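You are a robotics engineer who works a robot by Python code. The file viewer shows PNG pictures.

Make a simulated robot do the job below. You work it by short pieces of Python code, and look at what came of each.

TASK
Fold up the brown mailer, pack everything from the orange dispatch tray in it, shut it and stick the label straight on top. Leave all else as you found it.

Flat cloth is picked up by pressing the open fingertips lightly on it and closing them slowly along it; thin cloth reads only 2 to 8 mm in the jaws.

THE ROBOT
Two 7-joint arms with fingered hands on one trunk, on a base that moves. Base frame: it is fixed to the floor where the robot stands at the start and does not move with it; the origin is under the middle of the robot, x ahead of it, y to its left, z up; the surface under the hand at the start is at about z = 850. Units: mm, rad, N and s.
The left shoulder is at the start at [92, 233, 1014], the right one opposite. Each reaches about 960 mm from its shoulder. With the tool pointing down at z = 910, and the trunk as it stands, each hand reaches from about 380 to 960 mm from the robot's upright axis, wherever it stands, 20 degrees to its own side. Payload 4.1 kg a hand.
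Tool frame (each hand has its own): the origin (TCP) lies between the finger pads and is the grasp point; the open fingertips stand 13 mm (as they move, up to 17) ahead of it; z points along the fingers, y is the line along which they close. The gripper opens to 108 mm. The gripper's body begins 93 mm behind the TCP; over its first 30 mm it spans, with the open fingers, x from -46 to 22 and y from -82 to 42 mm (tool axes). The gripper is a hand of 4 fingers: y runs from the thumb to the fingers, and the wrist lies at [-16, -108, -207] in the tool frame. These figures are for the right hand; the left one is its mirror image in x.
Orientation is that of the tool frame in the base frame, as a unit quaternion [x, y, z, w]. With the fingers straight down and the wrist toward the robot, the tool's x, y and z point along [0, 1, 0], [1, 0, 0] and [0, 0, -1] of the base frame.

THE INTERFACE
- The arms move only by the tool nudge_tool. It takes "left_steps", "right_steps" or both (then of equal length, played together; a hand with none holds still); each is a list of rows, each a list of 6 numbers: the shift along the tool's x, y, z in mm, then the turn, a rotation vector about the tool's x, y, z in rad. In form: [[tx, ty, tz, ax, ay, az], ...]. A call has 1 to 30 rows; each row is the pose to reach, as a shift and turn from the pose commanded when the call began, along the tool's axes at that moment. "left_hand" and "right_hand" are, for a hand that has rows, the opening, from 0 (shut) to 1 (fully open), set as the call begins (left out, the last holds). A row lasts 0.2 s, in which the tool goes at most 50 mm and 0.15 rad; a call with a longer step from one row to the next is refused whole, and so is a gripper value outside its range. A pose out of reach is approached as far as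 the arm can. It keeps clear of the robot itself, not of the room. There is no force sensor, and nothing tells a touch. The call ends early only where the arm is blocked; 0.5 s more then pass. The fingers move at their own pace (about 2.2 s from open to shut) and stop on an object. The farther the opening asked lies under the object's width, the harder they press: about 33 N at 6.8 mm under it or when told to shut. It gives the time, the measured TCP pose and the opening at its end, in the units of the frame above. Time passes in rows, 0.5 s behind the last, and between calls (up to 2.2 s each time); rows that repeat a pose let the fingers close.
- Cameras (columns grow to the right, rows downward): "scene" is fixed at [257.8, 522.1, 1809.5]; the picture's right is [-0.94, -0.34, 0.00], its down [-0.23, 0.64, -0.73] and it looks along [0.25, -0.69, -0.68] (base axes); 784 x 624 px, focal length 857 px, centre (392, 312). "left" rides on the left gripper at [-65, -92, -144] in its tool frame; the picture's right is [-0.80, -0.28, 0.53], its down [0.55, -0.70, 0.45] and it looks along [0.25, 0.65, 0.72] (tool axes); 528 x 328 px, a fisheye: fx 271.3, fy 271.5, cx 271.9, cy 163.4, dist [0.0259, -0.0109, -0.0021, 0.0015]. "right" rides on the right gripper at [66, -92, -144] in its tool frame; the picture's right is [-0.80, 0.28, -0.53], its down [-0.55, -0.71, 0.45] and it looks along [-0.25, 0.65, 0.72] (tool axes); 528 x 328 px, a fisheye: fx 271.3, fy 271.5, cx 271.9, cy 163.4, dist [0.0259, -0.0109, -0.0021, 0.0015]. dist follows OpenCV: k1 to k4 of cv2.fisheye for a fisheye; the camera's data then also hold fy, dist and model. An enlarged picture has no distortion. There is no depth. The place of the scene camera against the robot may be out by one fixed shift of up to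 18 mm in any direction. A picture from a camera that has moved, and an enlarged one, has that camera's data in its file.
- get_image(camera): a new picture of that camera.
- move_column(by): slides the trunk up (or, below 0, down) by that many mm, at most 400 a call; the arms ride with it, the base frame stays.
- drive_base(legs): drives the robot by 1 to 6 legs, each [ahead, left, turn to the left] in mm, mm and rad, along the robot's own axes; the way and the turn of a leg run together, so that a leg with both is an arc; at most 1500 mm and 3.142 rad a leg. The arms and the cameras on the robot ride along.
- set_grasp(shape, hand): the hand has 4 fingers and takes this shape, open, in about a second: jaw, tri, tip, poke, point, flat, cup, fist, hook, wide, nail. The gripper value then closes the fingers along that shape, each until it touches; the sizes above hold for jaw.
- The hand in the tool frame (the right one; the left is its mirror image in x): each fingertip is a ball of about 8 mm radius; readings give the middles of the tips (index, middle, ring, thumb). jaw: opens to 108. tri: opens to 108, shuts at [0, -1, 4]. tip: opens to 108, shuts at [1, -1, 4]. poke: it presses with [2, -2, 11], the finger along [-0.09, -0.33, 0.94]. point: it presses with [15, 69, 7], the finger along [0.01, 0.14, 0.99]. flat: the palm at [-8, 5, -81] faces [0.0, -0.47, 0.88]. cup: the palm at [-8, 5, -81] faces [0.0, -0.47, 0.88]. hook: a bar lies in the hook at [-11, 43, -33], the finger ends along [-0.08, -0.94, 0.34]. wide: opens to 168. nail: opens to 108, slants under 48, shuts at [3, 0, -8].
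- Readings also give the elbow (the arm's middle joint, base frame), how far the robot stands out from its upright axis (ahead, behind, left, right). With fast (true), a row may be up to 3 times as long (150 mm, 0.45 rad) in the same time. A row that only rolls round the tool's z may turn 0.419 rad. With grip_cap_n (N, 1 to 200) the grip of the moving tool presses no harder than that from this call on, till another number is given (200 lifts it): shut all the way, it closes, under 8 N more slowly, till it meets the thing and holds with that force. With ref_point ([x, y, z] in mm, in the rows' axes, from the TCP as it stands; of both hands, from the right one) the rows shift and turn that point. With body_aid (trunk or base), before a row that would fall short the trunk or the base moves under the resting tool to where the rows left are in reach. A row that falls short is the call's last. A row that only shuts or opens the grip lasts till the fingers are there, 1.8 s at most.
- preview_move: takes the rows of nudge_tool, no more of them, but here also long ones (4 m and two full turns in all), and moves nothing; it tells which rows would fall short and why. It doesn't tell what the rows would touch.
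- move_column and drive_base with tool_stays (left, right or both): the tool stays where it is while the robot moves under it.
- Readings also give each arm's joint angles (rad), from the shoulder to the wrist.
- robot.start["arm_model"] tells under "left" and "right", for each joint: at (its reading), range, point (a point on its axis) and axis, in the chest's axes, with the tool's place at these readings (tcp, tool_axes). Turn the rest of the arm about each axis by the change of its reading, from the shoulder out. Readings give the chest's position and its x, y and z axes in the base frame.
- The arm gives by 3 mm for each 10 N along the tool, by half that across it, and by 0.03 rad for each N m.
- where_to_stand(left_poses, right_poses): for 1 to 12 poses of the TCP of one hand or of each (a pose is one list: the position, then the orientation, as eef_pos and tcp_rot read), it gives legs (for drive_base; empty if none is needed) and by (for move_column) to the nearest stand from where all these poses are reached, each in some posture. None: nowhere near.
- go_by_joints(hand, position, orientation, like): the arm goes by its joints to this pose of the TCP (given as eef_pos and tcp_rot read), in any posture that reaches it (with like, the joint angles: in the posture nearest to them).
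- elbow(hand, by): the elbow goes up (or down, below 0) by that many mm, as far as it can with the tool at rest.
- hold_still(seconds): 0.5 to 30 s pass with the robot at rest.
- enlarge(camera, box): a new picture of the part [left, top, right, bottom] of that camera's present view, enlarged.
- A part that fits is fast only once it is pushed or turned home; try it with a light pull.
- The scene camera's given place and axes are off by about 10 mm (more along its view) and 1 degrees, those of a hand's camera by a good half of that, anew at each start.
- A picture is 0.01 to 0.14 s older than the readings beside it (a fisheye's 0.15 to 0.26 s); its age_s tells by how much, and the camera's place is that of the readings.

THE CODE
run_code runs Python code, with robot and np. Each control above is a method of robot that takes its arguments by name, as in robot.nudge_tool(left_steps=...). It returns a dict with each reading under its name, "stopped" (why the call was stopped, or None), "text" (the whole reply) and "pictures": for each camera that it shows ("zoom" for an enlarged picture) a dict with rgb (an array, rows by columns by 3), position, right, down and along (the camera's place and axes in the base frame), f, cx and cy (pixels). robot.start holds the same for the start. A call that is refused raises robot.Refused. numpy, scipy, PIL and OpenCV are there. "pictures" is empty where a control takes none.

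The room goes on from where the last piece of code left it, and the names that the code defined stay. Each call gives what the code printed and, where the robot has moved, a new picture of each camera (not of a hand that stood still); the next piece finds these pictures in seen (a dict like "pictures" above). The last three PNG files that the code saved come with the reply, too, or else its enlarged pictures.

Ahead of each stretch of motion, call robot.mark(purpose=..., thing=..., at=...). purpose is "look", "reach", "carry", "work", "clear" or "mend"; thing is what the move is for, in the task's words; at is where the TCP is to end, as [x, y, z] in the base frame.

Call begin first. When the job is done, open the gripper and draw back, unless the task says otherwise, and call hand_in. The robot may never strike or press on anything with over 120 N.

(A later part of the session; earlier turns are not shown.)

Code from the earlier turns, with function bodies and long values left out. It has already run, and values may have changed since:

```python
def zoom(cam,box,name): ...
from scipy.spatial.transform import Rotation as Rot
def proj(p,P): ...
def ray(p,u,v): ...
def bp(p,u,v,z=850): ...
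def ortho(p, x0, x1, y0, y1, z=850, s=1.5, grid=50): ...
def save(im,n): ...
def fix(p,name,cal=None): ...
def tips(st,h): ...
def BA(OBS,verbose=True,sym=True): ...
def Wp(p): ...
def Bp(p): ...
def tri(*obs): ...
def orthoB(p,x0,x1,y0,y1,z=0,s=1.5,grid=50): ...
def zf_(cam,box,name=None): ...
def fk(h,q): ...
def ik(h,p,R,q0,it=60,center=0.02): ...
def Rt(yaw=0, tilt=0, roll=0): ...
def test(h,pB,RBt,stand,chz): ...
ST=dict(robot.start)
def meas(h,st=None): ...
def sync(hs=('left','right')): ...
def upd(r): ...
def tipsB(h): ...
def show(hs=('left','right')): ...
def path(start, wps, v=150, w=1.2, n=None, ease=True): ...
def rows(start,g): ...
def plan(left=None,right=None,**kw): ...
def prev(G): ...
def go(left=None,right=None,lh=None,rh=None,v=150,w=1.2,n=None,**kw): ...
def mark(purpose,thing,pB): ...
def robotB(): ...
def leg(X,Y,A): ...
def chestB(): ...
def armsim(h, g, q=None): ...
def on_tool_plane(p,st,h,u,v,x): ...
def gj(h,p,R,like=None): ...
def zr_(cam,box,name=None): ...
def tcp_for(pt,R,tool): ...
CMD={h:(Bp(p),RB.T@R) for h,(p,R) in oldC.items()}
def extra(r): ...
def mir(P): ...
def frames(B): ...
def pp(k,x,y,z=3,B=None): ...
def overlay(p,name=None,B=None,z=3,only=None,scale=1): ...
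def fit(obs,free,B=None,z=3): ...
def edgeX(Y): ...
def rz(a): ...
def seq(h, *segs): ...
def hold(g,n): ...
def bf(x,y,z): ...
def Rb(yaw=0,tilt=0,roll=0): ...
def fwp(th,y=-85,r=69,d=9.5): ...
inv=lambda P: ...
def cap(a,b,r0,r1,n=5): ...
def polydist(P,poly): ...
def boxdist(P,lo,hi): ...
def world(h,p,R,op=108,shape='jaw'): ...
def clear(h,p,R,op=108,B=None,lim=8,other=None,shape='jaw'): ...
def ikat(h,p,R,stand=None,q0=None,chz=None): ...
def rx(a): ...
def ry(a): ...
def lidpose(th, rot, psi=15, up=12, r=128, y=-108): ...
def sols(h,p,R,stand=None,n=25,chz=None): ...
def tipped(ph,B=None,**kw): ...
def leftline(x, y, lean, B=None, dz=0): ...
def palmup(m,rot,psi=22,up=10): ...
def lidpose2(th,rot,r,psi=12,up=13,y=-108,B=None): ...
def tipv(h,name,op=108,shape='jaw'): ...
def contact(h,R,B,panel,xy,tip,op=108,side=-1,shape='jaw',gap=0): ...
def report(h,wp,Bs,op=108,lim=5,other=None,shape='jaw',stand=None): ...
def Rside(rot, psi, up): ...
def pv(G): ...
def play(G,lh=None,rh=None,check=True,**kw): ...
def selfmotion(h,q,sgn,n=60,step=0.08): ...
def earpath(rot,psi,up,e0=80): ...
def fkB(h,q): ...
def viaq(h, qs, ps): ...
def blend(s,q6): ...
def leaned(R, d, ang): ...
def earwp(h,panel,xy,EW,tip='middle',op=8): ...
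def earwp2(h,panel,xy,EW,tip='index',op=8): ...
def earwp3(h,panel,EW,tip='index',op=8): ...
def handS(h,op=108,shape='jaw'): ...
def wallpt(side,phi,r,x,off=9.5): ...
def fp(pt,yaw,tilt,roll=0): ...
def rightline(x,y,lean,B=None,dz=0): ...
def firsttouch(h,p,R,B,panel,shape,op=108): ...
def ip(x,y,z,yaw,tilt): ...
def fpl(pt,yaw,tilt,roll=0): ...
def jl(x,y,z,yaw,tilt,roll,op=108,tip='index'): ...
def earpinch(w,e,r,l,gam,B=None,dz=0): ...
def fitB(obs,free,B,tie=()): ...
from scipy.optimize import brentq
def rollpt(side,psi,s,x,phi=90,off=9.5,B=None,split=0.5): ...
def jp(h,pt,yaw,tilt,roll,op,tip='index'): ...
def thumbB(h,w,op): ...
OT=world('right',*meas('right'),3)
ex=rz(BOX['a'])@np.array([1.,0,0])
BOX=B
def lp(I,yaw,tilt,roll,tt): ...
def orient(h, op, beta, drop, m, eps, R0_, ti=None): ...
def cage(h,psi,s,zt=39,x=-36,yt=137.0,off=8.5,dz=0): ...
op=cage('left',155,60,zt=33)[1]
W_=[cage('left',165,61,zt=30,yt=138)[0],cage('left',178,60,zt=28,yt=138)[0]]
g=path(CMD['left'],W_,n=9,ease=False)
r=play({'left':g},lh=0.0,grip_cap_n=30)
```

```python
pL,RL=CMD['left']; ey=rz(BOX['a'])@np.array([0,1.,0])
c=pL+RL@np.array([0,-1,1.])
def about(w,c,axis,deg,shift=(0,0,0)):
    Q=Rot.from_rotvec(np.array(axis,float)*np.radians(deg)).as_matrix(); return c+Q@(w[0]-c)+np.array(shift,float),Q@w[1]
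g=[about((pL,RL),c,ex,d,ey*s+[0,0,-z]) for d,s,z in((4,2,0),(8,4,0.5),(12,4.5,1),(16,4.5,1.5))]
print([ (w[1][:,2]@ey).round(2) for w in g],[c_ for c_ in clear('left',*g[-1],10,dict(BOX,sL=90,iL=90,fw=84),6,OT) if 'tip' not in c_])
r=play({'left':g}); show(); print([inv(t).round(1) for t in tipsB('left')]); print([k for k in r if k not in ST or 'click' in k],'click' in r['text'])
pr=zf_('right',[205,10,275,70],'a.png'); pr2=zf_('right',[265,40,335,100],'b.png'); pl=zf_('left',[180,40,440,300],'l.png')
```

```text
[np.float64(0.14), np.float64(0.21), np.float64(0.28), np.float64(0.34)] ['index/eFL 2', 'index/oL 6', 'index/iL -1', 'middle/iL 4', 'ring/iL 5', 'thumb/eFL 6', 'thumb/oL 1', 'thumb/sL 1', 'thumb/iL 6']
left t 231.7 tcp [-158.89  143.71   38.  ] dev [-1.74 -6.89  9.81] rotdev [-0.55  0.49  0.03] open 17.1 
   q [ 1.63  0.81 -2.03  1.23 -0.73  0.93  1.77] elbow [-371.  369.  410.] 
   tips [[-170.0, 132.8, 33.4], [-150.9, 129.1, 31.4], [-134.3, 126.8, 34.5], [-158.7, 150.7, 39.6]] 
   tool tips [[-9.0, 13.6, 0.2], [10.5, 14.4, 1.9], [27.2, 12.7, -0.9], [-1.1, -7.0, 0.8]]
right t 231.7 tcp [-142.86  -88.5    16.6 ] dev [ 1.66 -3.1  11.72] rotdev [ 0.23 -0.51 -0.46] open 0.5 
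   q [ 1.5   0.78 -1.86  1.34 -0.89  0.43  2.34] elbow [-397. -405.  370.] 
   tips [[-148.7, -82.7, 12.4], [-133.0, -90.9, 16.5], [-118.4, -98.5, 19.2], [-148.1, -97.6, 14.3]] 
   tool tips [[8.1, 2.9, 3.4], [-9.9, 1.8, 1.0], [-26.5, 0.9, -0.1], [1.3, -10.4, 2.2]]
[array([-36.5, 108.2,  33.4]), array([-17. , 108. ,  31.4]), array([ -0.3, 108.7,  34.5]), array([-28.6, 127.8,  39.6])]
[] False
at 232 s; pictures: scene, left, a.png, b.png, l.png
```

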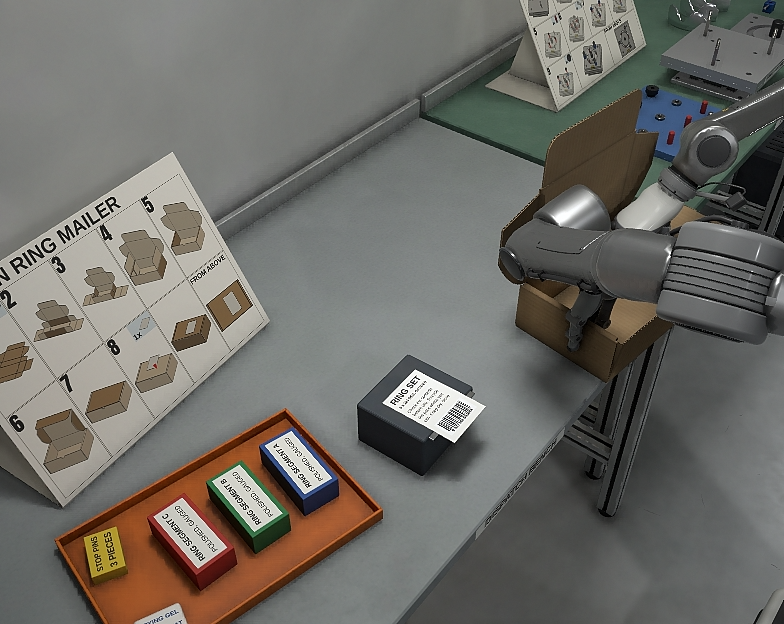

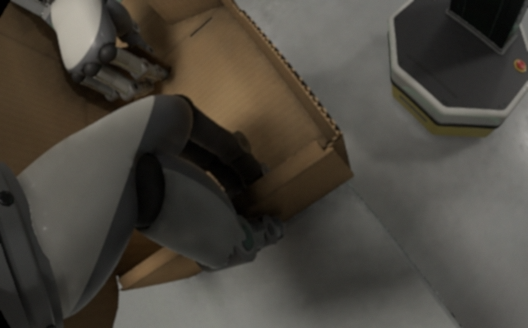

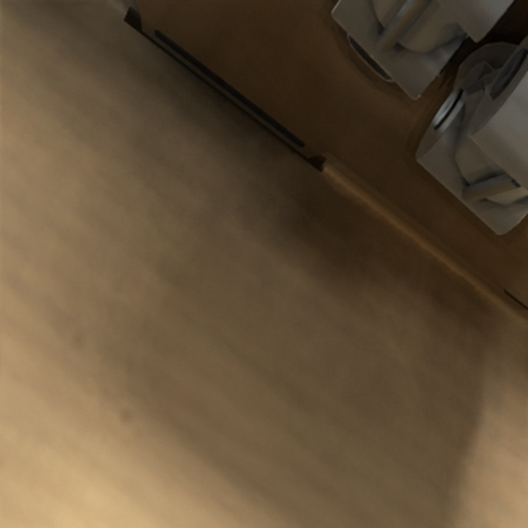

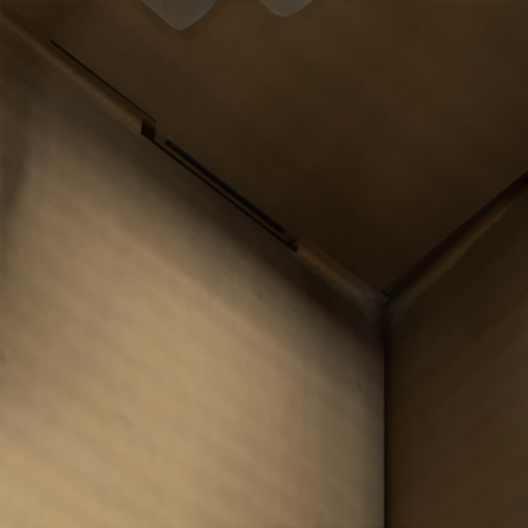

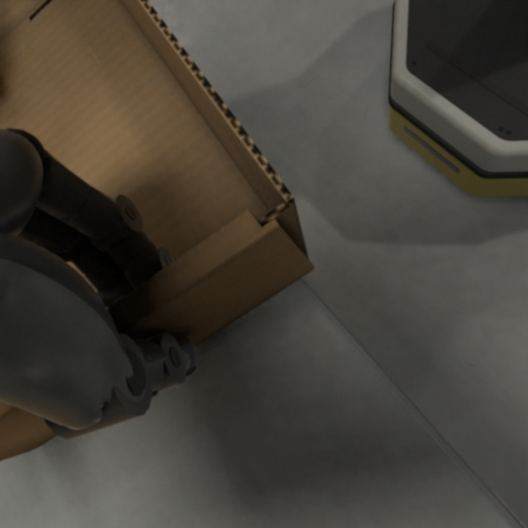

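```python
z1=zf_('left',[290,120,345,175],'a.png'); z2=zf_('scene',[585,310,655,390],'b.png'); z3=zf_('right',[325,10,385,70],'c.png')
```

```text
at 232 s; pictures: a.png, b.png, c.png
```

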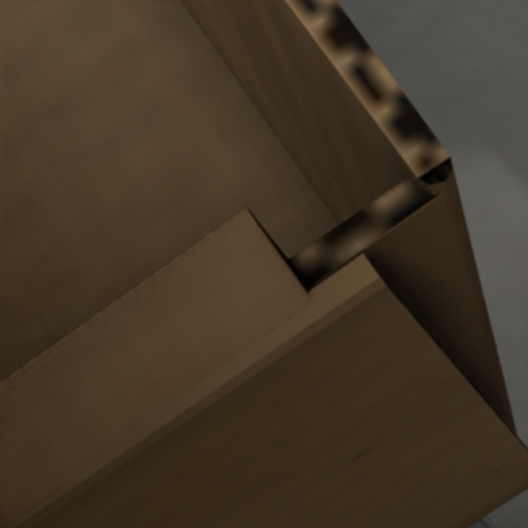

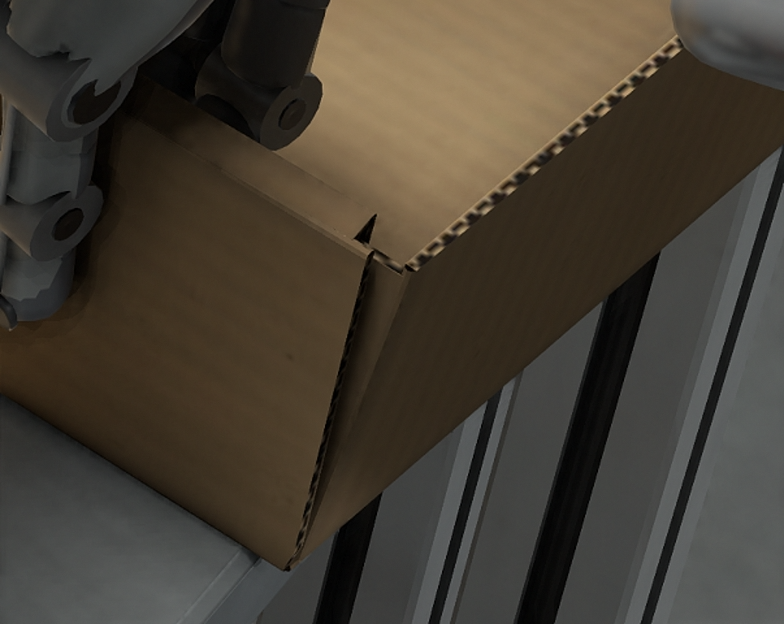

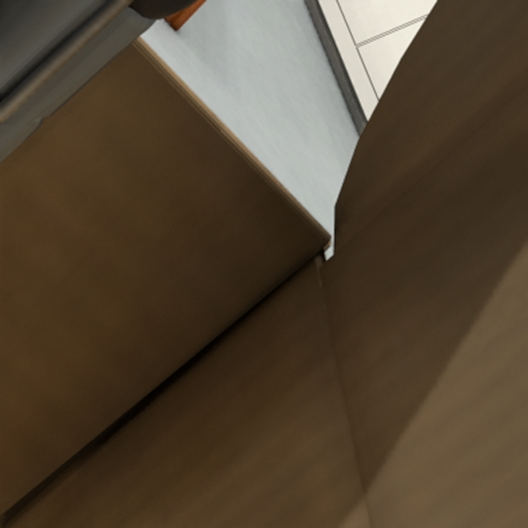

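```python
ps=zf_('scene',[480,180,750,410]); B=dict(BOX,y=BOX['y']-4,sL=64,iL=116,fw=82,oR=14); overlay(ps,'s.png',B)
BOX=B
OL=world('left',*meas('left'),10)
def mind(h,w,op,O,shape='jaw'):
    best=(1e9,)
    for k,(P,r) in world(h,*w,op,shape).items():
        for k2,(P2,r2) in O.items():
            d=(np.linalg.norm(P[:,None]-P2[None],axis=-1)-r[:,None]-r2[None]).min()
            if d<best[0]: best=(round(float(d)),k,k2)
    return best
for yaw in(0,15,30):
  for op,tl in((30,45),(36,50),(26,38)):
    w=jp('right',bf(-68,121.5,97),yaw,tl,0,op); print(yaw,op,tl,thumbB('right',w,op).round(),mind('right',w,op,OL),[c for c in clear('right',*w,op,dict(BOX,fw=90),5) if 'tip' not in c],ikat('right',*w,None,np.array(ST['right_joint angles']))[0].round(1))
```

```text
0 30 45 [-101.  111.   67.] (16, 'ringtip', 'index') [] [ 1.4  0.1 -1.8  1.7  0.1 -2.   2.2]
0 36 50 [-102.  111.   60.] (16, 'ringtip', 'index') [] [ 1.3  0.  -1.7  1.6 -0.2 -2.   2. ]
0 26 38 [-101.  112.   74.] (12, 'ring', 'palm') [] [ 1.6  0.1 -1.8  1.7  0.4 -1.9  2.3]
15 30 45 [-97. 103.  67.] (6, 'ring', 'palm') [] [ 1.1  0.2 -1.6  1.7 -0.3 -1.7  1.8]
15 36 50 [-98. 102.  60.] (8, 'ringtip', 'index') [] [ 1.   0.2 -1.5  1.7 -0.5 -1.6  1.7]
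15 26 38 [-98. 103.  74.] (2, 'ring', 'palm') [] [ 1.3  0.2 -1.7  1.8 -0.1 -1.7  1.9]
30 30 45 [-91.  96.  67.] (-3, 'ring', 'palm') ['thumb/fw 2'] [ 1.1  0.3 -1.5  1.8 -0.4 -1.3  1.7]
30 36 50 [-92.  95.  60.] (0, 'ring', 'palm') ['thumb/fw 3'] [ 1.   0.3 -1.5  1.8 -0.6 -1.3  1.7]
30 26 38 [-92.  96.  74.] (-5, 'ring', 'palm') ['thumb/fw 3'] [ 1.2  0.4 -1.6  1.9 -0.2 -1.4  1.7]
at 232 s; pictures: s.png
```

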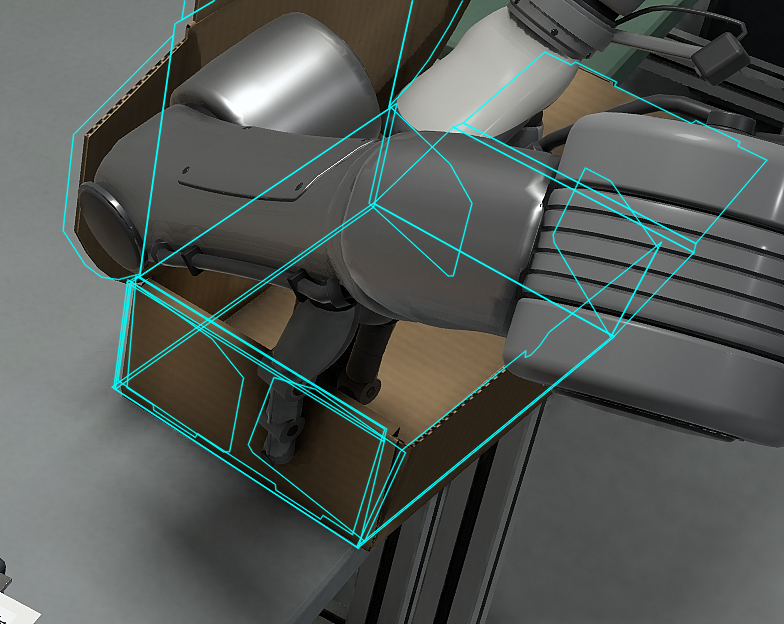

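```python
z4=zf_('left',[200,20,420,240]); z5=zf_('right',[60,0,400,328]); overlay(z4,'a.png',only=['base','fw','oL','sL','eFR','oR']); overlay(z5,'b.png',only=['base','fw','iL','bw','eFR','oR'])
B=fitB([(z2,'oL',(-88,127.4,0),(289,568)),(z2,'oL',(-88,210.5,0),(369,255)),(z2,'fw',(-170.2,126,1.5),(408,268)),(ps,'oL',(88,127.4,0),(123,391)),(ps,'dL',(307.4,191.5,1.5),(86,134)),(ps,'lid',(340.7,117.5),(189,36)),(ps,'fw',(-170.2,11.3,1.5),(519,363)),
 (z1,'fw',(-170.2,126,0),(452,158)),(z1,'oL',(-88,210.5,0),(384,285)),(z1,'base',(-88.3,127.4,0),(528,450)),(z3,'sL',(85,217.3,0),(326,243)),(pr,'base',(-64,118.5),(125,17)),(pr,'base',(-28,118.5),(322,170)),(pr2,'base',(28,118.5),(141,133)),(pr2,'base',(64,118.5),(296,251))],['x','y','a','fw','oL','bw'],BOX)
print([(np.array(t)-[B['x'],B['y'],0])@rz(B['a']) for t in tipsB('left')])
print([j['range'] for j in robot.start['arm_model']['right']['joints']] if 'joints' in robot.start['arm_model']['right'] else robot.start['arm_model']['right'])
```

```text
{'x': -157.1, 'y': 12.8, 'a': -9.5, 'fw': 86.0, 'oL': 90.5, 'bw': 91.0} res [ 1.3  1.3  2.4  2.4  2.1  4.3 11.9  1.3  1.8  1.5  2.3  1.7  1.3  1.   1.3]
[array([-32.47, 116.18,  33.37]), array([-12.99, 115.72,  31.36]), array([  3.74, 116.17,  34.45]), array([-24.26, 135.71,  39.57])]
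{'at': [-0.15184, 1.579, 1.05051, 2.07799, 1.7284, -1.77814, 0.49951], 'range': [[-1.15192, 2.96706], [-0.40143, 2.56563], [-2.56563, 2.56563], [0.03491, 2.51327], [-2.86234, 2.86234], [-2.00713, 2.00713], [-3.00197, 3.00197]], 'point': [[66.7, -163.5, 0.9], [63.4, -237.0, 1.3], [58.4, -351.7, 2.8], [66.1, -620.0, 31.3], [133.3, -598.0, 115.9], [283.5, -549.4, 288.3], [316.8, -549.6, 244.6]], 'axis': [[-0.001, -0.9547, 0.2976], [-0.989, 0.045, 0.1412], [-0.0436, -0.999, 0.0134], [-0.7877, 0.0426, 0.6146], [0.5584, 0.471, 0.6829], [0.3808, -0.8769, 0.2935], [0.6064, -0.0028, -0.7952]], 'slides': [False, False, False, False, False, False, False], 'tcp': [392.9, -534.0, 81.9], 'tool_axes': [[0.0001, 1.0, -0.0035], [1.0, -0.0001, 0.0057], [0.0057, -0.0035, -1.0]]}
at 232 s; pictures: a.png, b.png
```

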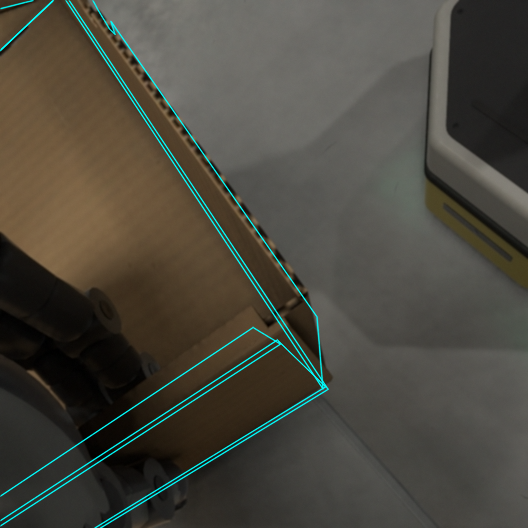

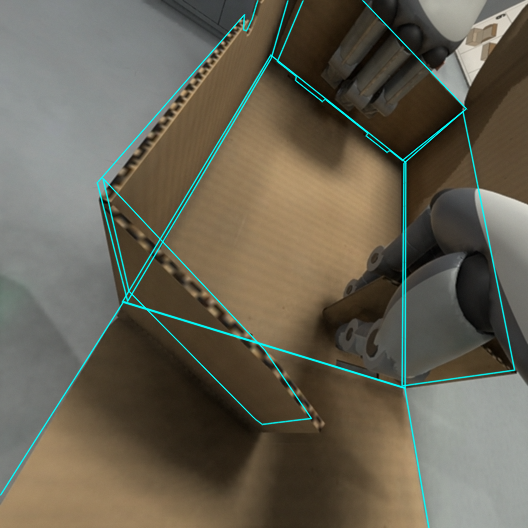

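```python
BOX=dict(B,fw=85)
q0=np.array(ST['right_joint angles']); out=[]
for yaw in(0,8,16,24):
  for rl in(-15,0,15):
    for op in(24,34):
      f=lambda t:thumbB('right',jp('right',bf(-69,121.5,99),yaw,t,rl,op),op)[0]+97.5
      try: tl=brentq(f,15,70)
      except: continue
      w=jp('right',bf(-69,121.5,99),yaw,tl,rl,op); o=ikat('right',*w,None,q0)
      out.append((yaw,rl,op,round(tl),thumbB('right',w,op).round().tolist(),mind('right',w,op,OL),[c for c in clear('right',*w,op,dict(BOX,fw=90),3) if 'tip' not in c],o[0].round(1).tolist(),o[1]))
for o in out: print(o)
```

```text
(0, -15, 24, 45, [-97.0, 105.0, 76.0], (19, 'ringtip', 'palm'), [], [1.7, -0.0, -2.0, 1.7, 0.5, -1.9, 2.2], 0)
(0, -15, 34, 56, [-98.0, 101.0, 64.0], (20, 'ringtip', 'palm'), [], [1.4, 0.0, -2.0, 1.6, 0.0, -2.0, 2.0], 11)
(0, 0, 24, 45, [-98.0, 112.0, 73.0], (19, 'ring', 'palm'), [], [1.4, 0.1, -1.8, 1.7, 0.1, -2.0, 2.2], 0)
(0, 0, 34, 56, [-98.0, 111.0, 60.0], (20, 'ringtip', 'index'), [], [1.0, 0.0, -1.6, 1.5, -0.6, -1.9, 1.8], 0)
(0, 15, 24, 45, [-98.0, 119.0, 71.0], (19, 'ringtip', 'index'), [], [1.0, 0.1, -1.5, 1.6, -0.5, -1.8, 1.9], 0)
(0, 15, 34, 56, [-97.0, 122.0, 58.0], (19, 'ringtip', 'index'), [], [0.8, -0.1, -1.3, 1.4, -0.9, -1.7, 1.8], 0)
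(8, -15, 24, 40, [-97.0, 102.0, 79.0], (13, 'ring', 'palm'), [], [1.6, 0.1, -1.9, 1.8, 0.4, -1.8, 2.1], 0)
(8, -15, 34, 52, [-98.0, 98.0, 66.0], (15, 'ringtip', 'palm'), [], [1.3, 0.1, -1.8, 1.7, -0.2, -1.9, 1.8], 0)
(8, 0, 24, 42, [-98.0, 108.0, 75.0], (13, 'ring', 'palm'), [], [1.3, 0.2, -1.7, 1.8, -0.1, -1.8, 2.0], 0)
(8, 0, 34, 54, [-98.0, 107.0, 61.0], (15, 'ringtip', 'index'), [], [1.0, 0.1, -1.5, 1.6, -0.6, -1.7, 1.7], 0)
(8, 15, 24, 44, [-97.0, 115.0, 72.0], (12, 'ring', 'palm'), [], [1.0, 0.1, -1.4, 1.7, -0.5, -1.7, 1.9], 0)
(8, 15, 34, 56, [-97.0, 117.0, 58.0], (14, 'ringtip', 'index'), [], [0.8, 0.0, -1.3, 1.5, -0.9, -1.5, 1.8], 0)
(16, -15, 24, 32, [-98.0, 98.0, 83.0], (6, 'ring', 'palm'), [], [1.6, 0.2, -1.9, 1.9, 0.3, -1.7, 2.0], 0)
(16, -15, 34, 46, [-98.0, 94.0, 69.0], (11, 'ringtip', 'palm'), [], [1.3, 0.2, -1.8, 1.8, -0.2, -1.8, 1.7], 0)
(16, 0, 24, 36, [-98.0, 103.0, 78.0], (5, 'ring', 'palm'), [], [1.3, 0.3, -1.7, 1.9, -0.0, -1.7, 1.9], 0)
(16, 0, 34, 50, [-97.0, 102.0, 63.0], (10, 'ringtip', 'index'), [], [1.0, 0.2, -1.5, 1.7, -0.6, -1.6, 1.7], 0)
(16, 15, 24, 41, [-98.0, 110.0, 74.0], (5, 'ring', 'palm'), [], [1.0, 0.2, -1.4, 1.8, -0.4, -1.5, 1.9], 0)
(16, 15, 34, 55, [-98.0, 113.0, 59.0], (9, 'ringtip', 'index'), [], [0.8, 0.1, -1.4, 1.6, -0.8, -1.4, 1.8], 0)
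(24, -15, 24, 21, [-98.0, 95.0, 90.0], (-2, 'ring', 'palm'), [], [1.7, 0.3, -1.8, 1.9, 0.5, -1.5, 1.8], 0)
(24, -15, 34, 39, [-98.0, 89.0, 74.0], (5, 'ring', 'palm'), [], [1.4, 0.3, -1.7, 1.9, -0.1, -1.6, 1.7], 0)
(24, 0, 24, 26, [-97.0, 98.0, 84.0], (-4, 'ring', 'palm'), [], [1.4, 0.4, -1.7, 1.9, 0.2, -1.4, 1.9], 0)
(24, 0, 34, 45, [-98.0, 97.0, 66.0], (5, 'ring', 'palm'), [], [1.1, 0.3, -1.5, 1.8, -0.4, -1.5, 1.7], 0)
(24, 15, 24, 34, [-98.0, 104.0, 77.0], (-3, 'ring', 'palm'), [], [1.1, 0.4, -1.5, 1.9, -0.2, -1.4, 1.9], 0)
(24, 15, 34, 52, [-97.0, 108.0, 60.0], (5, 'ringtip', 'index'), [], [0.8, 0.3, -1.4, 1.7, -0.7, -1.3, 1.9], 0)
at 232 s; pictures: none, as the robot has not moved
```

```python
OPR=28
tl=brentq(lambda t:thumbB('right',jp('right',bf(-69,121.5,99),8,t,10,OPR),OPR)[0]+97.5,15,70); print(tl)
PF=jp('right',bf(-69,121.5,99),8,tl,10,OPR); PP=jp('right',bf(-84,121.5,104),8,tl,10,OPR)
pR,RR=CMD['right']; pm=meas('right')[0]
W_=[(pm+[-2,0,45],RR),(pm+[-14,2,100],Rb(66,5)),jp('right',bf(-60,-50,135),45,20,0,OPR),jp('right',bf(-112,45,125),22,38,5,OPR),jp('right',bf(-105,110,110),10,tl,10,OPR),PP]
gr=[(pm+[0,0,-3],RR)]; gr+=path(gr[0],W_,v=200)
for i,((p,R),s) in enumerate(zip(gr,armsim('right',gr))): print(i,inv(p).round(),s[0].round(1),round(s[1]),mind('right',(p,R),OPR,OL),[c for c in clear('right',p,R,OPR,dict(BOX,bw=90),6)] if i>1 else '')
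pL,RL=CMD['left']; gl=[(pL-ey*4+[0,0,2],RL)]
print(pv({'left':gl*len(gr),'right':gr}))
```

```text
49.06795074479901
0 [ 31. -98.  14.] [ 1.5  0.8 -1.8  1.3 -0.9  0.5  2.3] 0 (108, 'index', 'ring') 
1 [ 31. -98.  28.] [ 1.5  0.8 -1.9  1.3 -0.9  0.5  2.3] 0 (107, 'index', 'ring') 
2 [ 28. -98.  66.] [ 1.6  0.8 -1.9  1.4 -0.9  0.5  2.4] 0 (110, 'middle', 'ring') ['thumbtip/eBR 4']
3 [ 21. -98. 108.] [ 1.6  0.9 -1.9  1.5 -0.8  0.4  2.5] 0 (120, 'middle', 'palm') []
4 [  6. -97. 121.] [ 1.7  0.9 -2.   1.6 -0.8  0.3  2.6] 0 (124, 'indextip', 'ring') []
5 [-23. -91. 128.] [ 1.9  0.9 -2.3  1.8 -0.7 -0.1  2.7] 0 (119, 'indextip', 'middle') []
6 [-54. -80. 131.] [ 2.   0.9 -2.4  2.  -0.4 -0.4  2.5] 0 (111, 'indextip', 'index') []
7 [-75. -65. 131.] [ 1.9  0.9 -2.3  2.2 -0.2 -0.7  2.3] 0 (102, 'indextip', 'palm') []
8 [-94. -42. 128.] [ 1.7  0.8 -2.1  2.3 -0.1 -1.   2.2] 0 (88, 'indextip', 'palm') []
9 [-112.  -13.  123.] [ 1.6  0.7 -2.   2.3 -0.1 -1.4  2.2] 0 (74, 'indextip', 'palm') []
10 [-124.   18.  117.] [ 1.5  0.6 -1.9  2.2 -0.1 -1.6  2.1] 0 (64, 'indextip', 'palm') []
11 [-129.   49.  110.] [ 1.3  0.4 -1.8  2.1 -0.2 -1.8  2.1] 0 (57, 'middletip', 'palm') []
12 [-126.   83.  101.] [ 1.2  0.3 -1.7  2.  -0.3 -1.9  2.1] 0 (51, 'middletip', 'palm') []
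13 [-114.  106.   93.] [ 1.1  0.2 -1.7  1.8 -0.4 -1.9  2. ] 0 (42, 'ringtip', 'index') []
14 [-100.  113.   89.] [ 1.1  0.1 -1.6  1.7 -0.4 -1.8  1.9] 0 (29, 'ringtip', 'index') []
(True, 'every row is in reach')
at 232 s; pictures: scene
```

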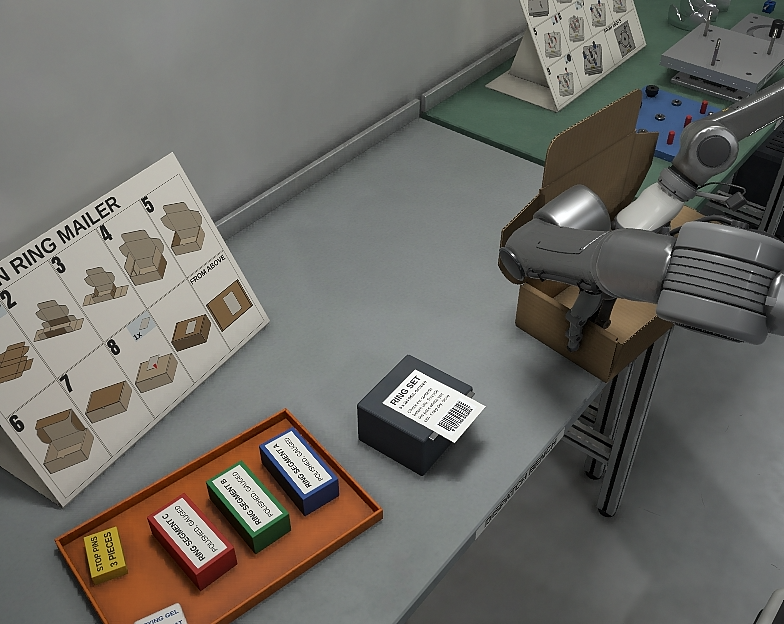

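```python
mark('reach','brown mailer: front wall and top of the left wall',PP[0])
play({'left':gl,'right':gr},rh=OPR/108); show(); sync(['right'])
print([inv(t).round(1) for t in tipsB('left')],[inv(t).round(1) for t in tipsB('right')])
z5=zf_('right',[130,60,400,328]); overlay(z5,'b.png',only=['base','fw','iL','sL','oL']); z4=zf_('left',[150,0,420,240]); overlay(z4,'a.png',only=['base','fw','oL','sL','eFR','eBR','oR']); ps=zf_('scene',[480,180,784,440],'s.png')
```

```text
left t 236.0 tcp [-159.18  143.31   38.  ] dev [-1.32 -3.36  7.81] rotdev [-0.56  0.6   0.05] open 16.3 
   q [ 1.63  0.8  -2.03  1.23 -0.73  0.93  1.78] elbow [-370.  365.  412.] 
   tips [[-170.5, 134.4, 31.7], [-151.2, 128.7, 31.3], [-134.6, 126.4, 34.4], [-158.7, 150.9, 40.4]] 
   tool tips [[-9.5, 12.3, 2.5], [10.5, 14.4, 1.9], [27.2, 12.7, -0.9], [-0.9, -7.9, 0.2]]
right t 236.0 tcp [-236.63  141.55   87.8 ] dev [ 0.51  1.15 -1.37] rotdev [-0.25 -0.08 -0.26] open 27.3 
   q [ 1.53  0.1  -2.    1.81  0.09 -1.95  2.49] elbow [-369. -160.  297.] 
   tips [[-219.9, 147.3, 102.7], [-221.3, 128.6, 99.0], [-222.8, 111.5, 99.7], [-249.6, 144.0, 69.8]] 
   tool tips [[8.7, 21.1, 3.6], [-10.4, 20.2, 3.3], [-27.2, 22.3, 0.2], [-1.0, -22.2, 2.0]]
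[array([-33.2, 117.7,  31.7]), array([-13.2, 115.3,  31.3]), array([  3.5, 115.7,  34.4]), array([-24.3, 135.9,  40.4])] [array([-84.1, 122.3, 102.7]), array([-82.3, 103.7,  99. ]), array([-81. ,  86.5,  99.7]), array([-112.8,  114.2,   69.8])]
at 236 s; pictures: scene, right, b.png, a.png, s.png
```

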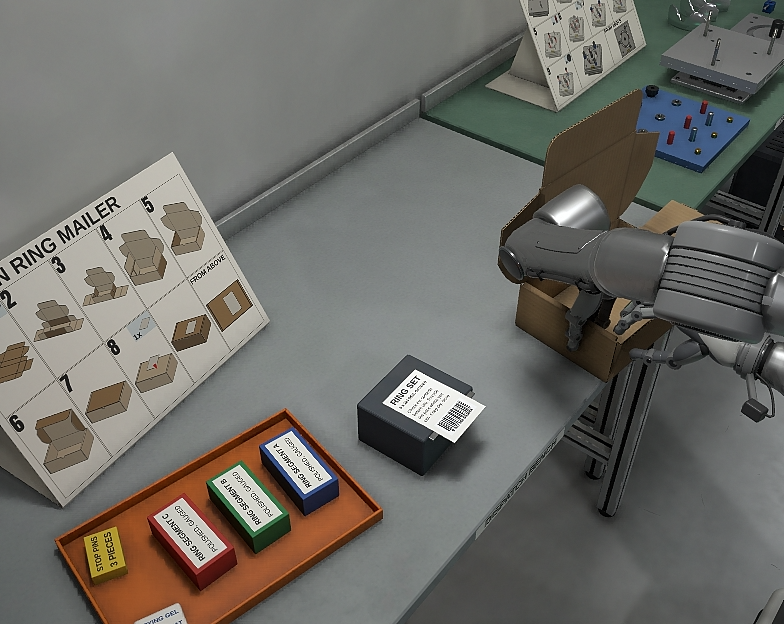

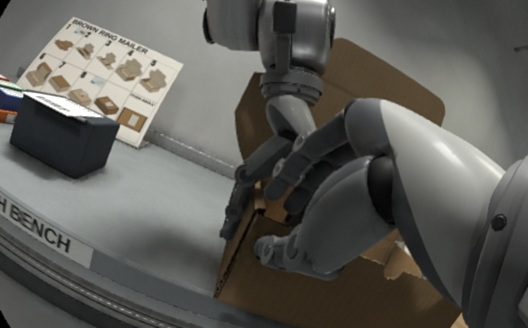

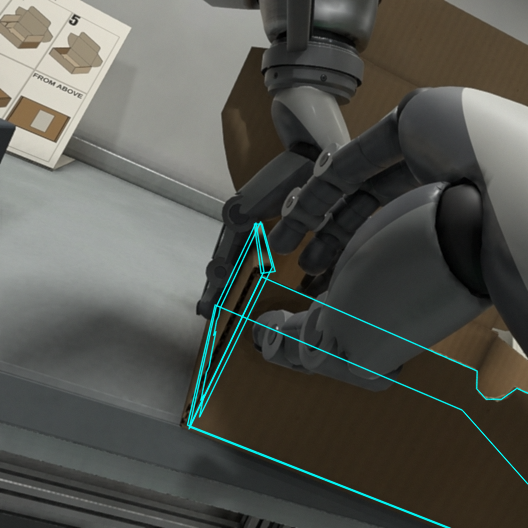

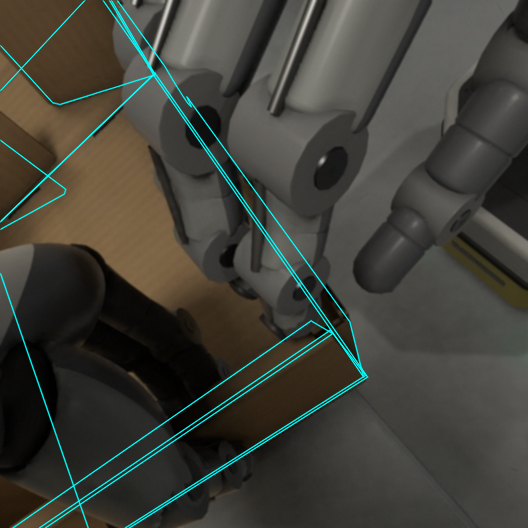

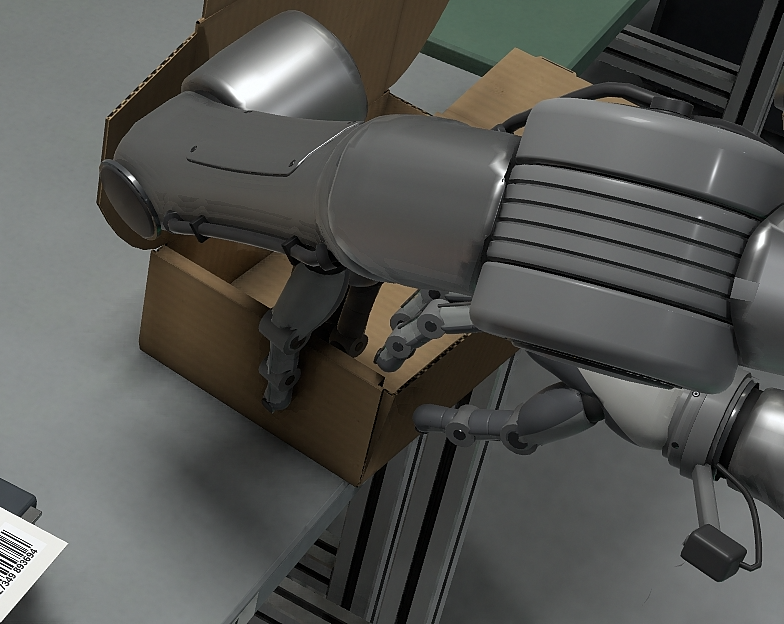

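```python
z0=zf_('right',[235,185,295,245],'a.png')
ex=rz(BOX['a'])@np.array([1.,0,0]); ey=rz(BOX['a'])@np.array([0,1.,0])
pR,RR=CMD['right']; Ic=pR+RR@tipv('right','index',OPR)
w1=about((pR,RR),Ic,[0,0,1],4,ex*18.5+ey*1.2+[0,0,-1]); w2=(w1[0]+ex*1+[0,0,-12],w1[1])
print(mind('right',w2,OPR,world('left',*meas('left'),10)))
g=seq('right',([w1],dict(n=3)))
mark('work','brown mailer: press the front wall in and the left wall top down',w2[0])
play({'right':g}); show(); print([inv(t).round(1) for t in tipsB('left')],[inv(t).round(1) for t in tipsB('right')])
z0=zf_('right',[235,175,305,245],'b.png'); ps=zf_('scene',[585,300,665,390],'s.png')
```

```text
(7, 'ringtip', 'index')
left t 237.1 tcp [-159.08  143.34   38.  ] dev [-1.22 -3.33  7.81] rotdev [-0.56  0.6   0.05] open 16.2 
   q [ 1.63  0.8  -2.03  1.23 -0.73  0.93  1.77] elbow [-370.  365.  412.] 
   tips [[-170.0, 133.4, 31.6], [-151.1, 128.7, 31.3], [-134.5, 126.4, 34.4], [-158.6, 150.9, 40.4]] 
   tool tips [[-8.9, 13.2, 2.2], [10.5, 14.4, 1.9], [27.2, 12.7, -0.9], [-0.9, -7.9, 0.2]]
right t 237.1 tcp [-219.35  138.61   88.  ] dev [-1.63  0.1   1.2 ] rotdev [ 0.04  0.24 -0.11] open 28.5 
   q [ 1.55  0.15 -2.02  1.81  0.03 -1.84  2.49] elbow [-369. -174.  308.] 
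   tips [[-203.0, 145.5, 102.8], [-203.1, 126.7, 99.1], [-203.4, 109.5, 99.8], [-234.1, 139.6, 68.3]] 
   tool tips [[8.7, 21.1, 3.6], [-10.4, 20.2, 3.3], [-27.2, 22.3, 0.2], [-1.8, -24.5, 1.8]]
[array([-32.5, 116.8,  31.6]), array([-13.1, 115.3,  31.3]), array([  3.6, 115.8,  34.4]), array([-24.2, 136. ,  40.4])] [array([-67.1, 123.3, 102.8]), array([-64.1, 104.8,  99.1]), array([-61.6,  87.8,  99.8]), array([-96.8, 112.4,  68.3])]
at 237 s; pictures: scene, right, a.png, b.png, s.png
```

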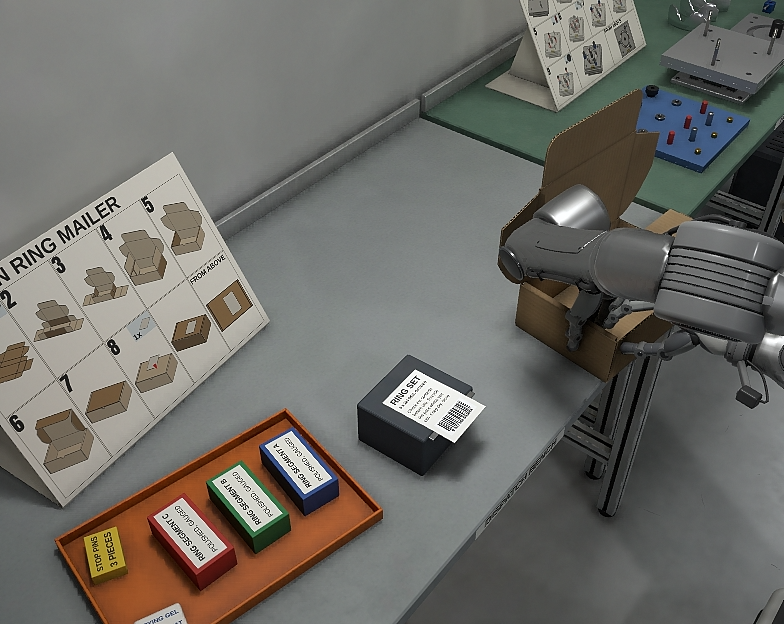

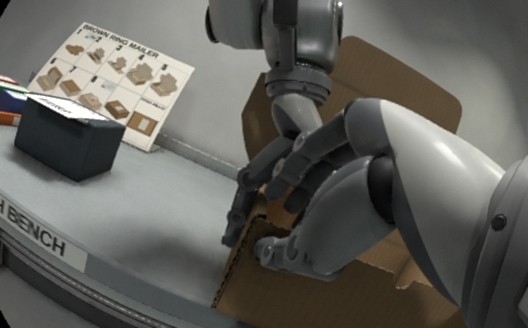

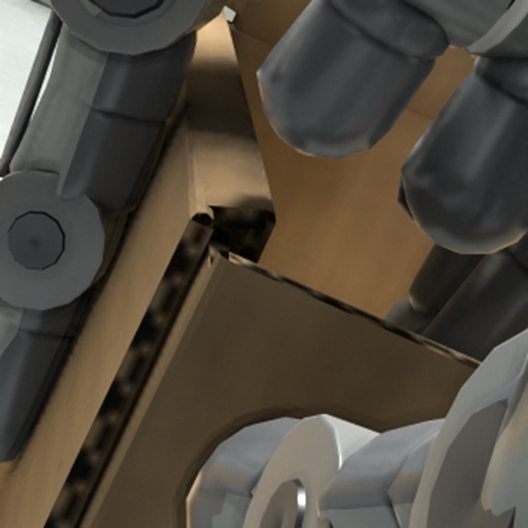

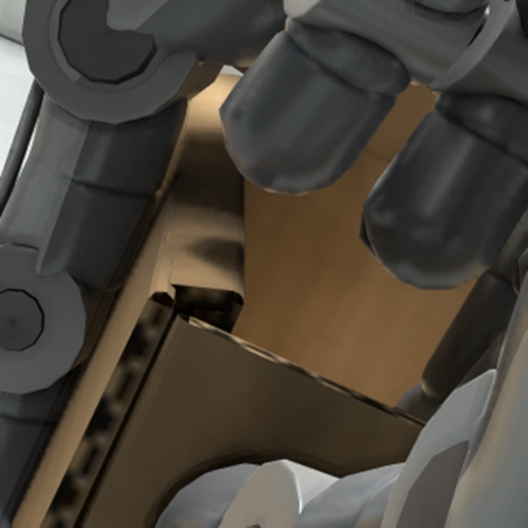

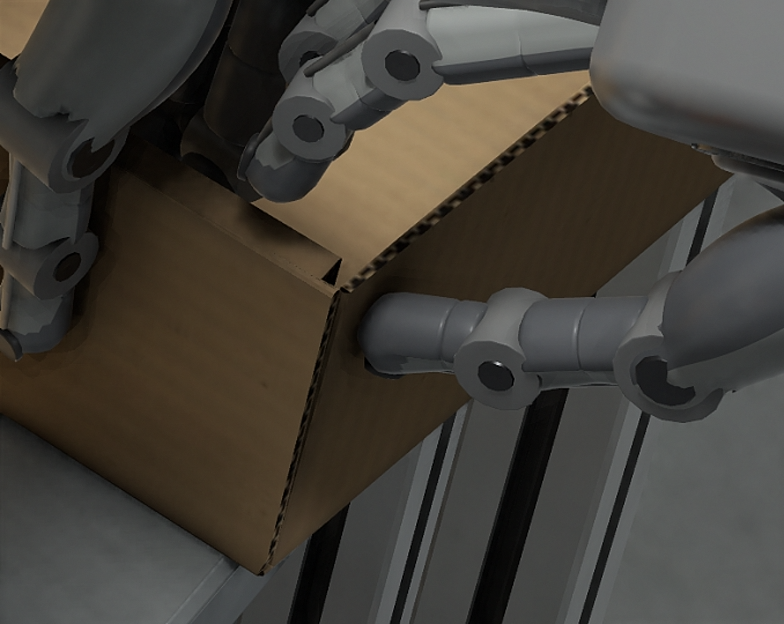

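```python
pR,RR=CMD['right']
play({'right':[(pR+ey*1.8+[0,0,-5],RR),(pR+ey*2+[0,0,-10],RR),(pR+ey*2+[0,0,-15],RR)]}); show(); print([inv(t).round(1) for t in tipsB('left')],[inv(t).round(1) for t in tipsB('right')])
z0=zf_('right',[235,160,305,230],'b.png'); ps=zf_('scene',[585,300,665,390],'s.png')
```

```text
left t 238.2 tcp [-158.77  143.33   38.  ] dev [-0.91 -3.33  7.81] rotdev [-0.55  0.49  0.03] open 15.8 
   q [ 1.63  0.8  -2.03  1.23 -0.73  0.93  1.78] elbow [-369.  366.  410.] 
   tips [[-169.7, 133.4, 31.6], [-150.8, 128.7, 31.4], [-134.2, 126.4, 34.5], [-158.3, 150.9, 40.4]] 
   tool tips [[-8.9, 13.2, 2.2], [10.5, 14.4, 1.9], [27.2, 12.7, -0.9], [-0.9, -7.9, 0.2]]
right t 238.2 tcp [-219.1   139.84   76.6 ] dev [-1.72 -0.64  4.8 ] rotdev [ 0.08 -0.16 -0.08] open 28.9 
   q [ 1.48  0.15 -1.99  1.77 -0.04 -1.83  2.44] elbow [-367. -182.  282.] 
   tips [[-201.1, 147.0, 93.1], [-203.0, 128.0, 87.8], [-203.3, 110.8, 88.5], [-230.8, 141.0, 58.6]] 
   tool tips [[9.2, 23.4, 4.0], [-10.4, 20.2, 3.3], [-27.2, 22.3, 0.2], [-1.5, -21.3, 2.9]]
[array([-32.2, 116.9,  31.6]), array([-12.8, 115.4,  31.4]), array([  3.9, 115.8,  34.5]), array([-23.9, 136. ,  40.4])] [array([-65.4, 125.1,  93.1]), array([-64.1, 106. ,  87.8]), array([-61.6,  89. ,  88.5]), array([-93.8, 114.3,  58.6])]
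at 238 s; pictures: scene, right, b.png, s.png
```

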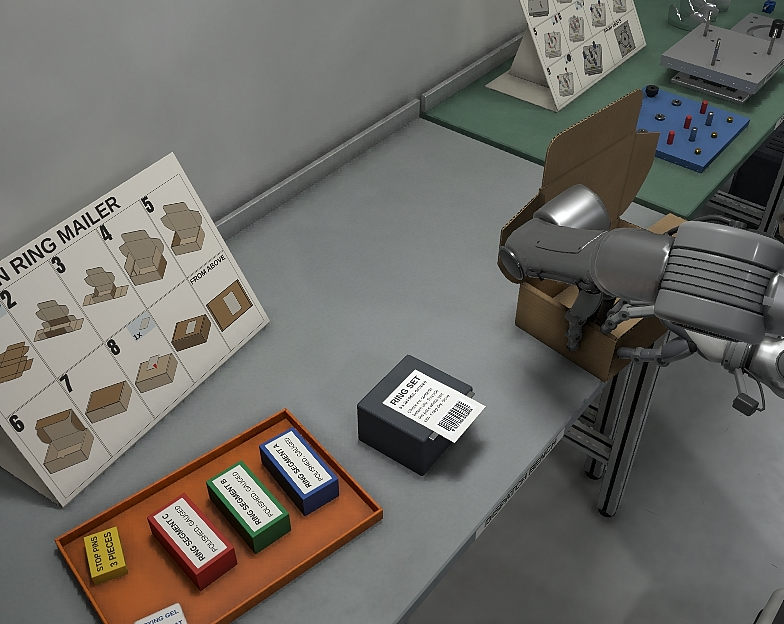

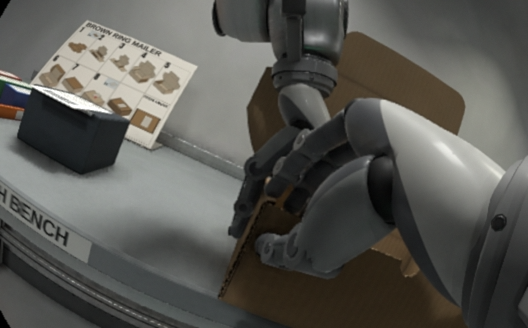

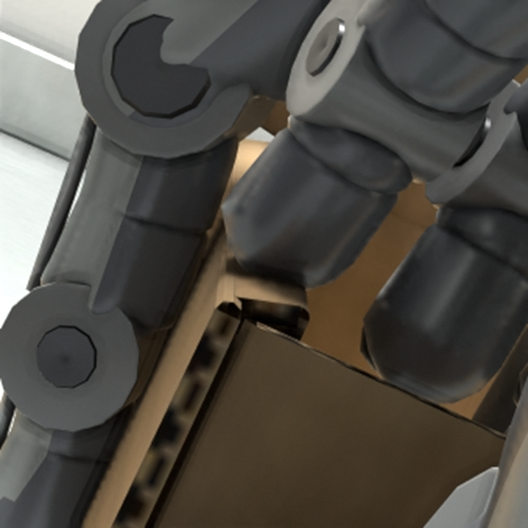

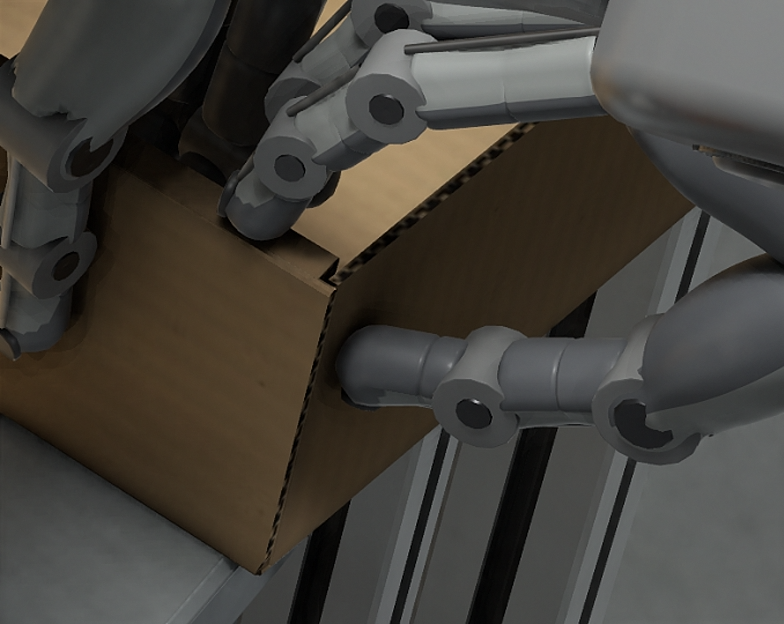

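```python
pR,RR=CMD['right']; pL,RL=CMD['left']
play({'right':[(pR-ey*0.7+[0,0,-3],RR),(pR-ey*1.2+[0,0,-7],RR),(pR-ey*1.2+[0,0,-7],RR)],'left':[(pL+[0,0,-3],RL),(pL+[0,0,-7],RL),(pL+[0,0,-7],RL)]}); show(); print([inv(t).round(1) for t in tipsB('left')],[inv(t).round(1) for t in tipsB('right')])
z0=zf_('right',[235,160,305,230],'b.png'); ps=zf_('scene',[585,300,665,390],'s.png')
```

```text
left t 239.3 tcp [-158.05  142.4    36.4 ] dev [-0.2  -4.26 13.21] rotdev [-0.54  0.34  0.23] open 15.9 
   q [ 1.62  0.79 -2.03  1.21 -0.73  0.93  1.77] elbow [-368.  363.  409.] 
   tips [[-168.8, 134.3, 30.6], [-150.0, 127.8, 29.8], [-133.4, 125.6, 32.9], [-157.6, 150.0, 38.8]] 
   tool tips [[-9.1, 11.2, 2.2], [10.5, 14.4, 1.9], [27.2, 12.7, -0.9], [-0.9, -7.9, 0.2]]
right t 239.3 tcp [-221.52  138.86   71.9 ] dev [-3.94 -0.43  7.1 ] rotdev [ 0.37 -0.93  0.1 ] open 29.6 
   q [ 1.46  0.15 -2.    1.75 -0.06 -1.83  2.45] elbow [-370. -180.  280.] 
   tips [[-200.1, 146.9, 91.9], [-204.0, 127.2, 84.8], [-205.8, 109.8, 83.9], [-234.3, 140.6, 52.4]] 
   tool tips [[10.5, 28.1, 4.9], [-10.0, 22.3, 3.5], [-27.2, 22.3, 0.2], [-1.1, -23.2, 2.8]]
[array([-31.5, 117.9,  30.6]), array([-11.9, 114.6,  29.8]), array([  4.8, 115.1,  32.9]), array([-23. , 135.2,  38.8])] [array([-64.4, 125.2,  91.9]), array([-65. , 105.1,  84.8]), array([-63.9,  87.6,  83.9]), array([-97.2, 113.4,  52.4])]
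at 239 s; pictures: scene, right, b.png, s.png
```

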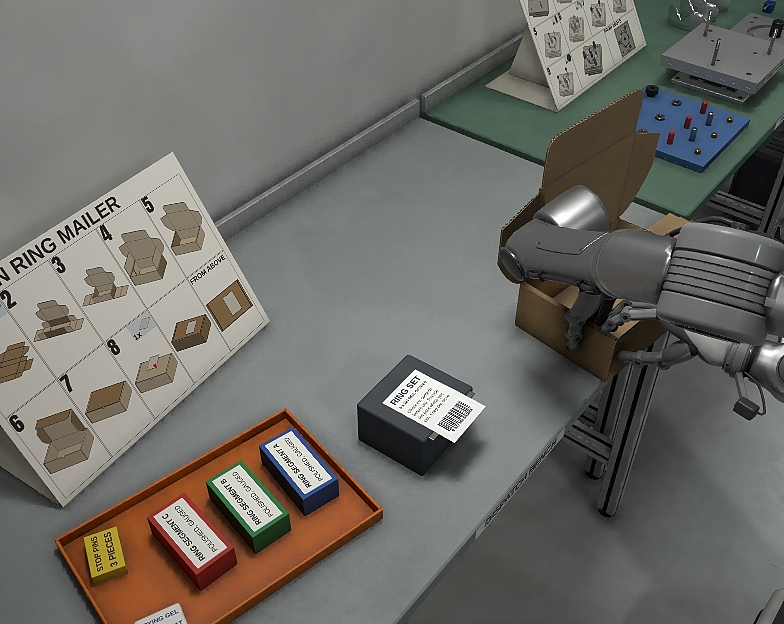

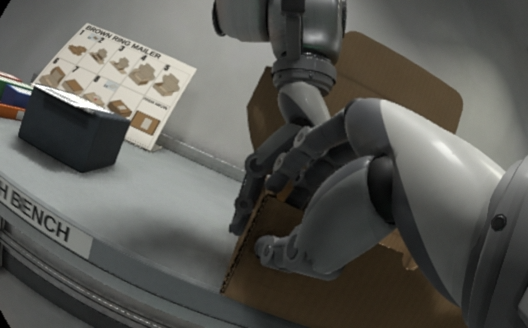

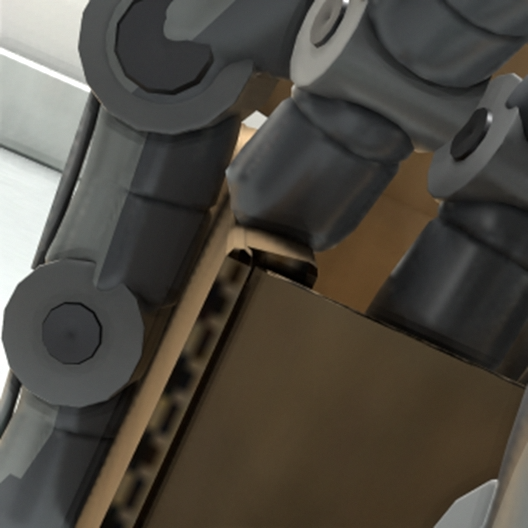

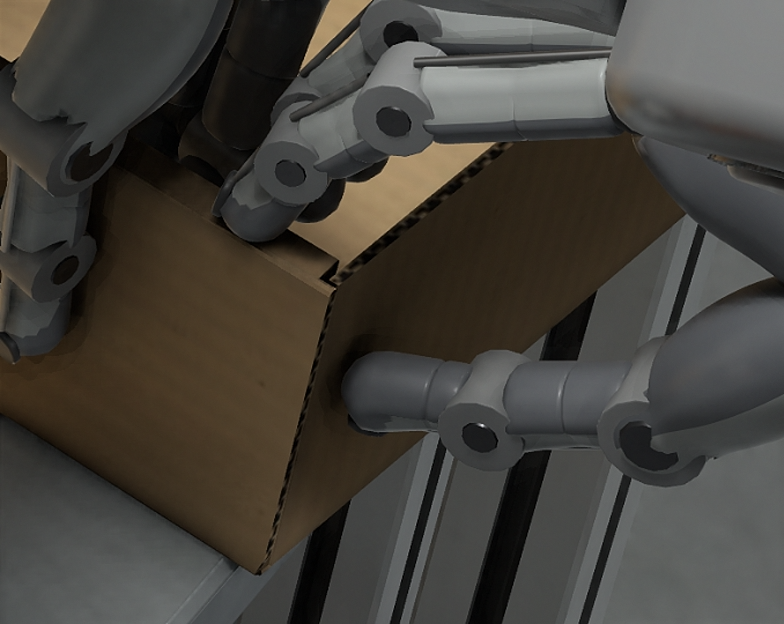

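```python
pR,RR=CMD['right']; pL,RL=CMD['left']
play({'right':[(pR+ex*1.5-ey*0.7+[0,0,-2],RR),(pR+ex*3-ey*1.2+[0,0,-4],RR),(pR+ex*3-ey*1.2+[0,0,-4],RR)],'left':[(pL+[0,0,-3],RL),(pL+[0,0,-5],RL),(pL+[0,0,-5],RL)]}); show(); print([inv(t).round(1) for t in tipsB('left')],[inv(t).round(1) for t in tipsB('right')])
z0=zf_('right',[240,160,300,220],'b.png'); ps=zf_('scene',[585,300,665,390],'s.png')
```

```text
ENDED EARLY ['left'] [array([-5.89,  0.66, 12.5 ]), array([-0.79, -5.71, 16.71])]
Traceback (most recent call last):
  File "code147", line 2, in <module>
    play({'right':[(pR+ex*1.5-ey*0.7+[0,0,-2],RR),(pR+ex*3-ey*1.2+[0,0,-4],RR),(pR+ex*3-ey*1.2+[0,0,-4],RR)],'left':[(pL+[0,0,-3],RL),(pL+[0,0,-5],RL),(pL+[0,0,-5],RL)]}); show(); print([inv(t).round(1) for t in tipsB('left')],[inv(t).round(1) for t in tipsB('right')])
    ~~~~^^^^^^^^^^^^^^^^^^^^^^^^^^^^^^^^^^^^^^^^^^^^^^^^^^^^^^^^^^^^^^^^^^^^^^^^^^^^^^^^^^^^^^^^^^^^^^^^^^^^^^^^^^^^^^^^^^^^^^^^^^^^^^^^^^^^^^^^^^^^^^^^^^^^^^^^^^^^^^^^^^
  File "code65", line 21, in play
    print('ENDED EARLY',far,[(meas(h)[0]-CMD[h][0]) for h in G]); sync(far); raise RuntimeError('move ended early')
                                                                             ^^^^^^^^^^^^^^^^^^^^^^^^^^^^^^^^^^^^^^
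RuntimeError: move ended early
at 240 s; pictures: scene
```

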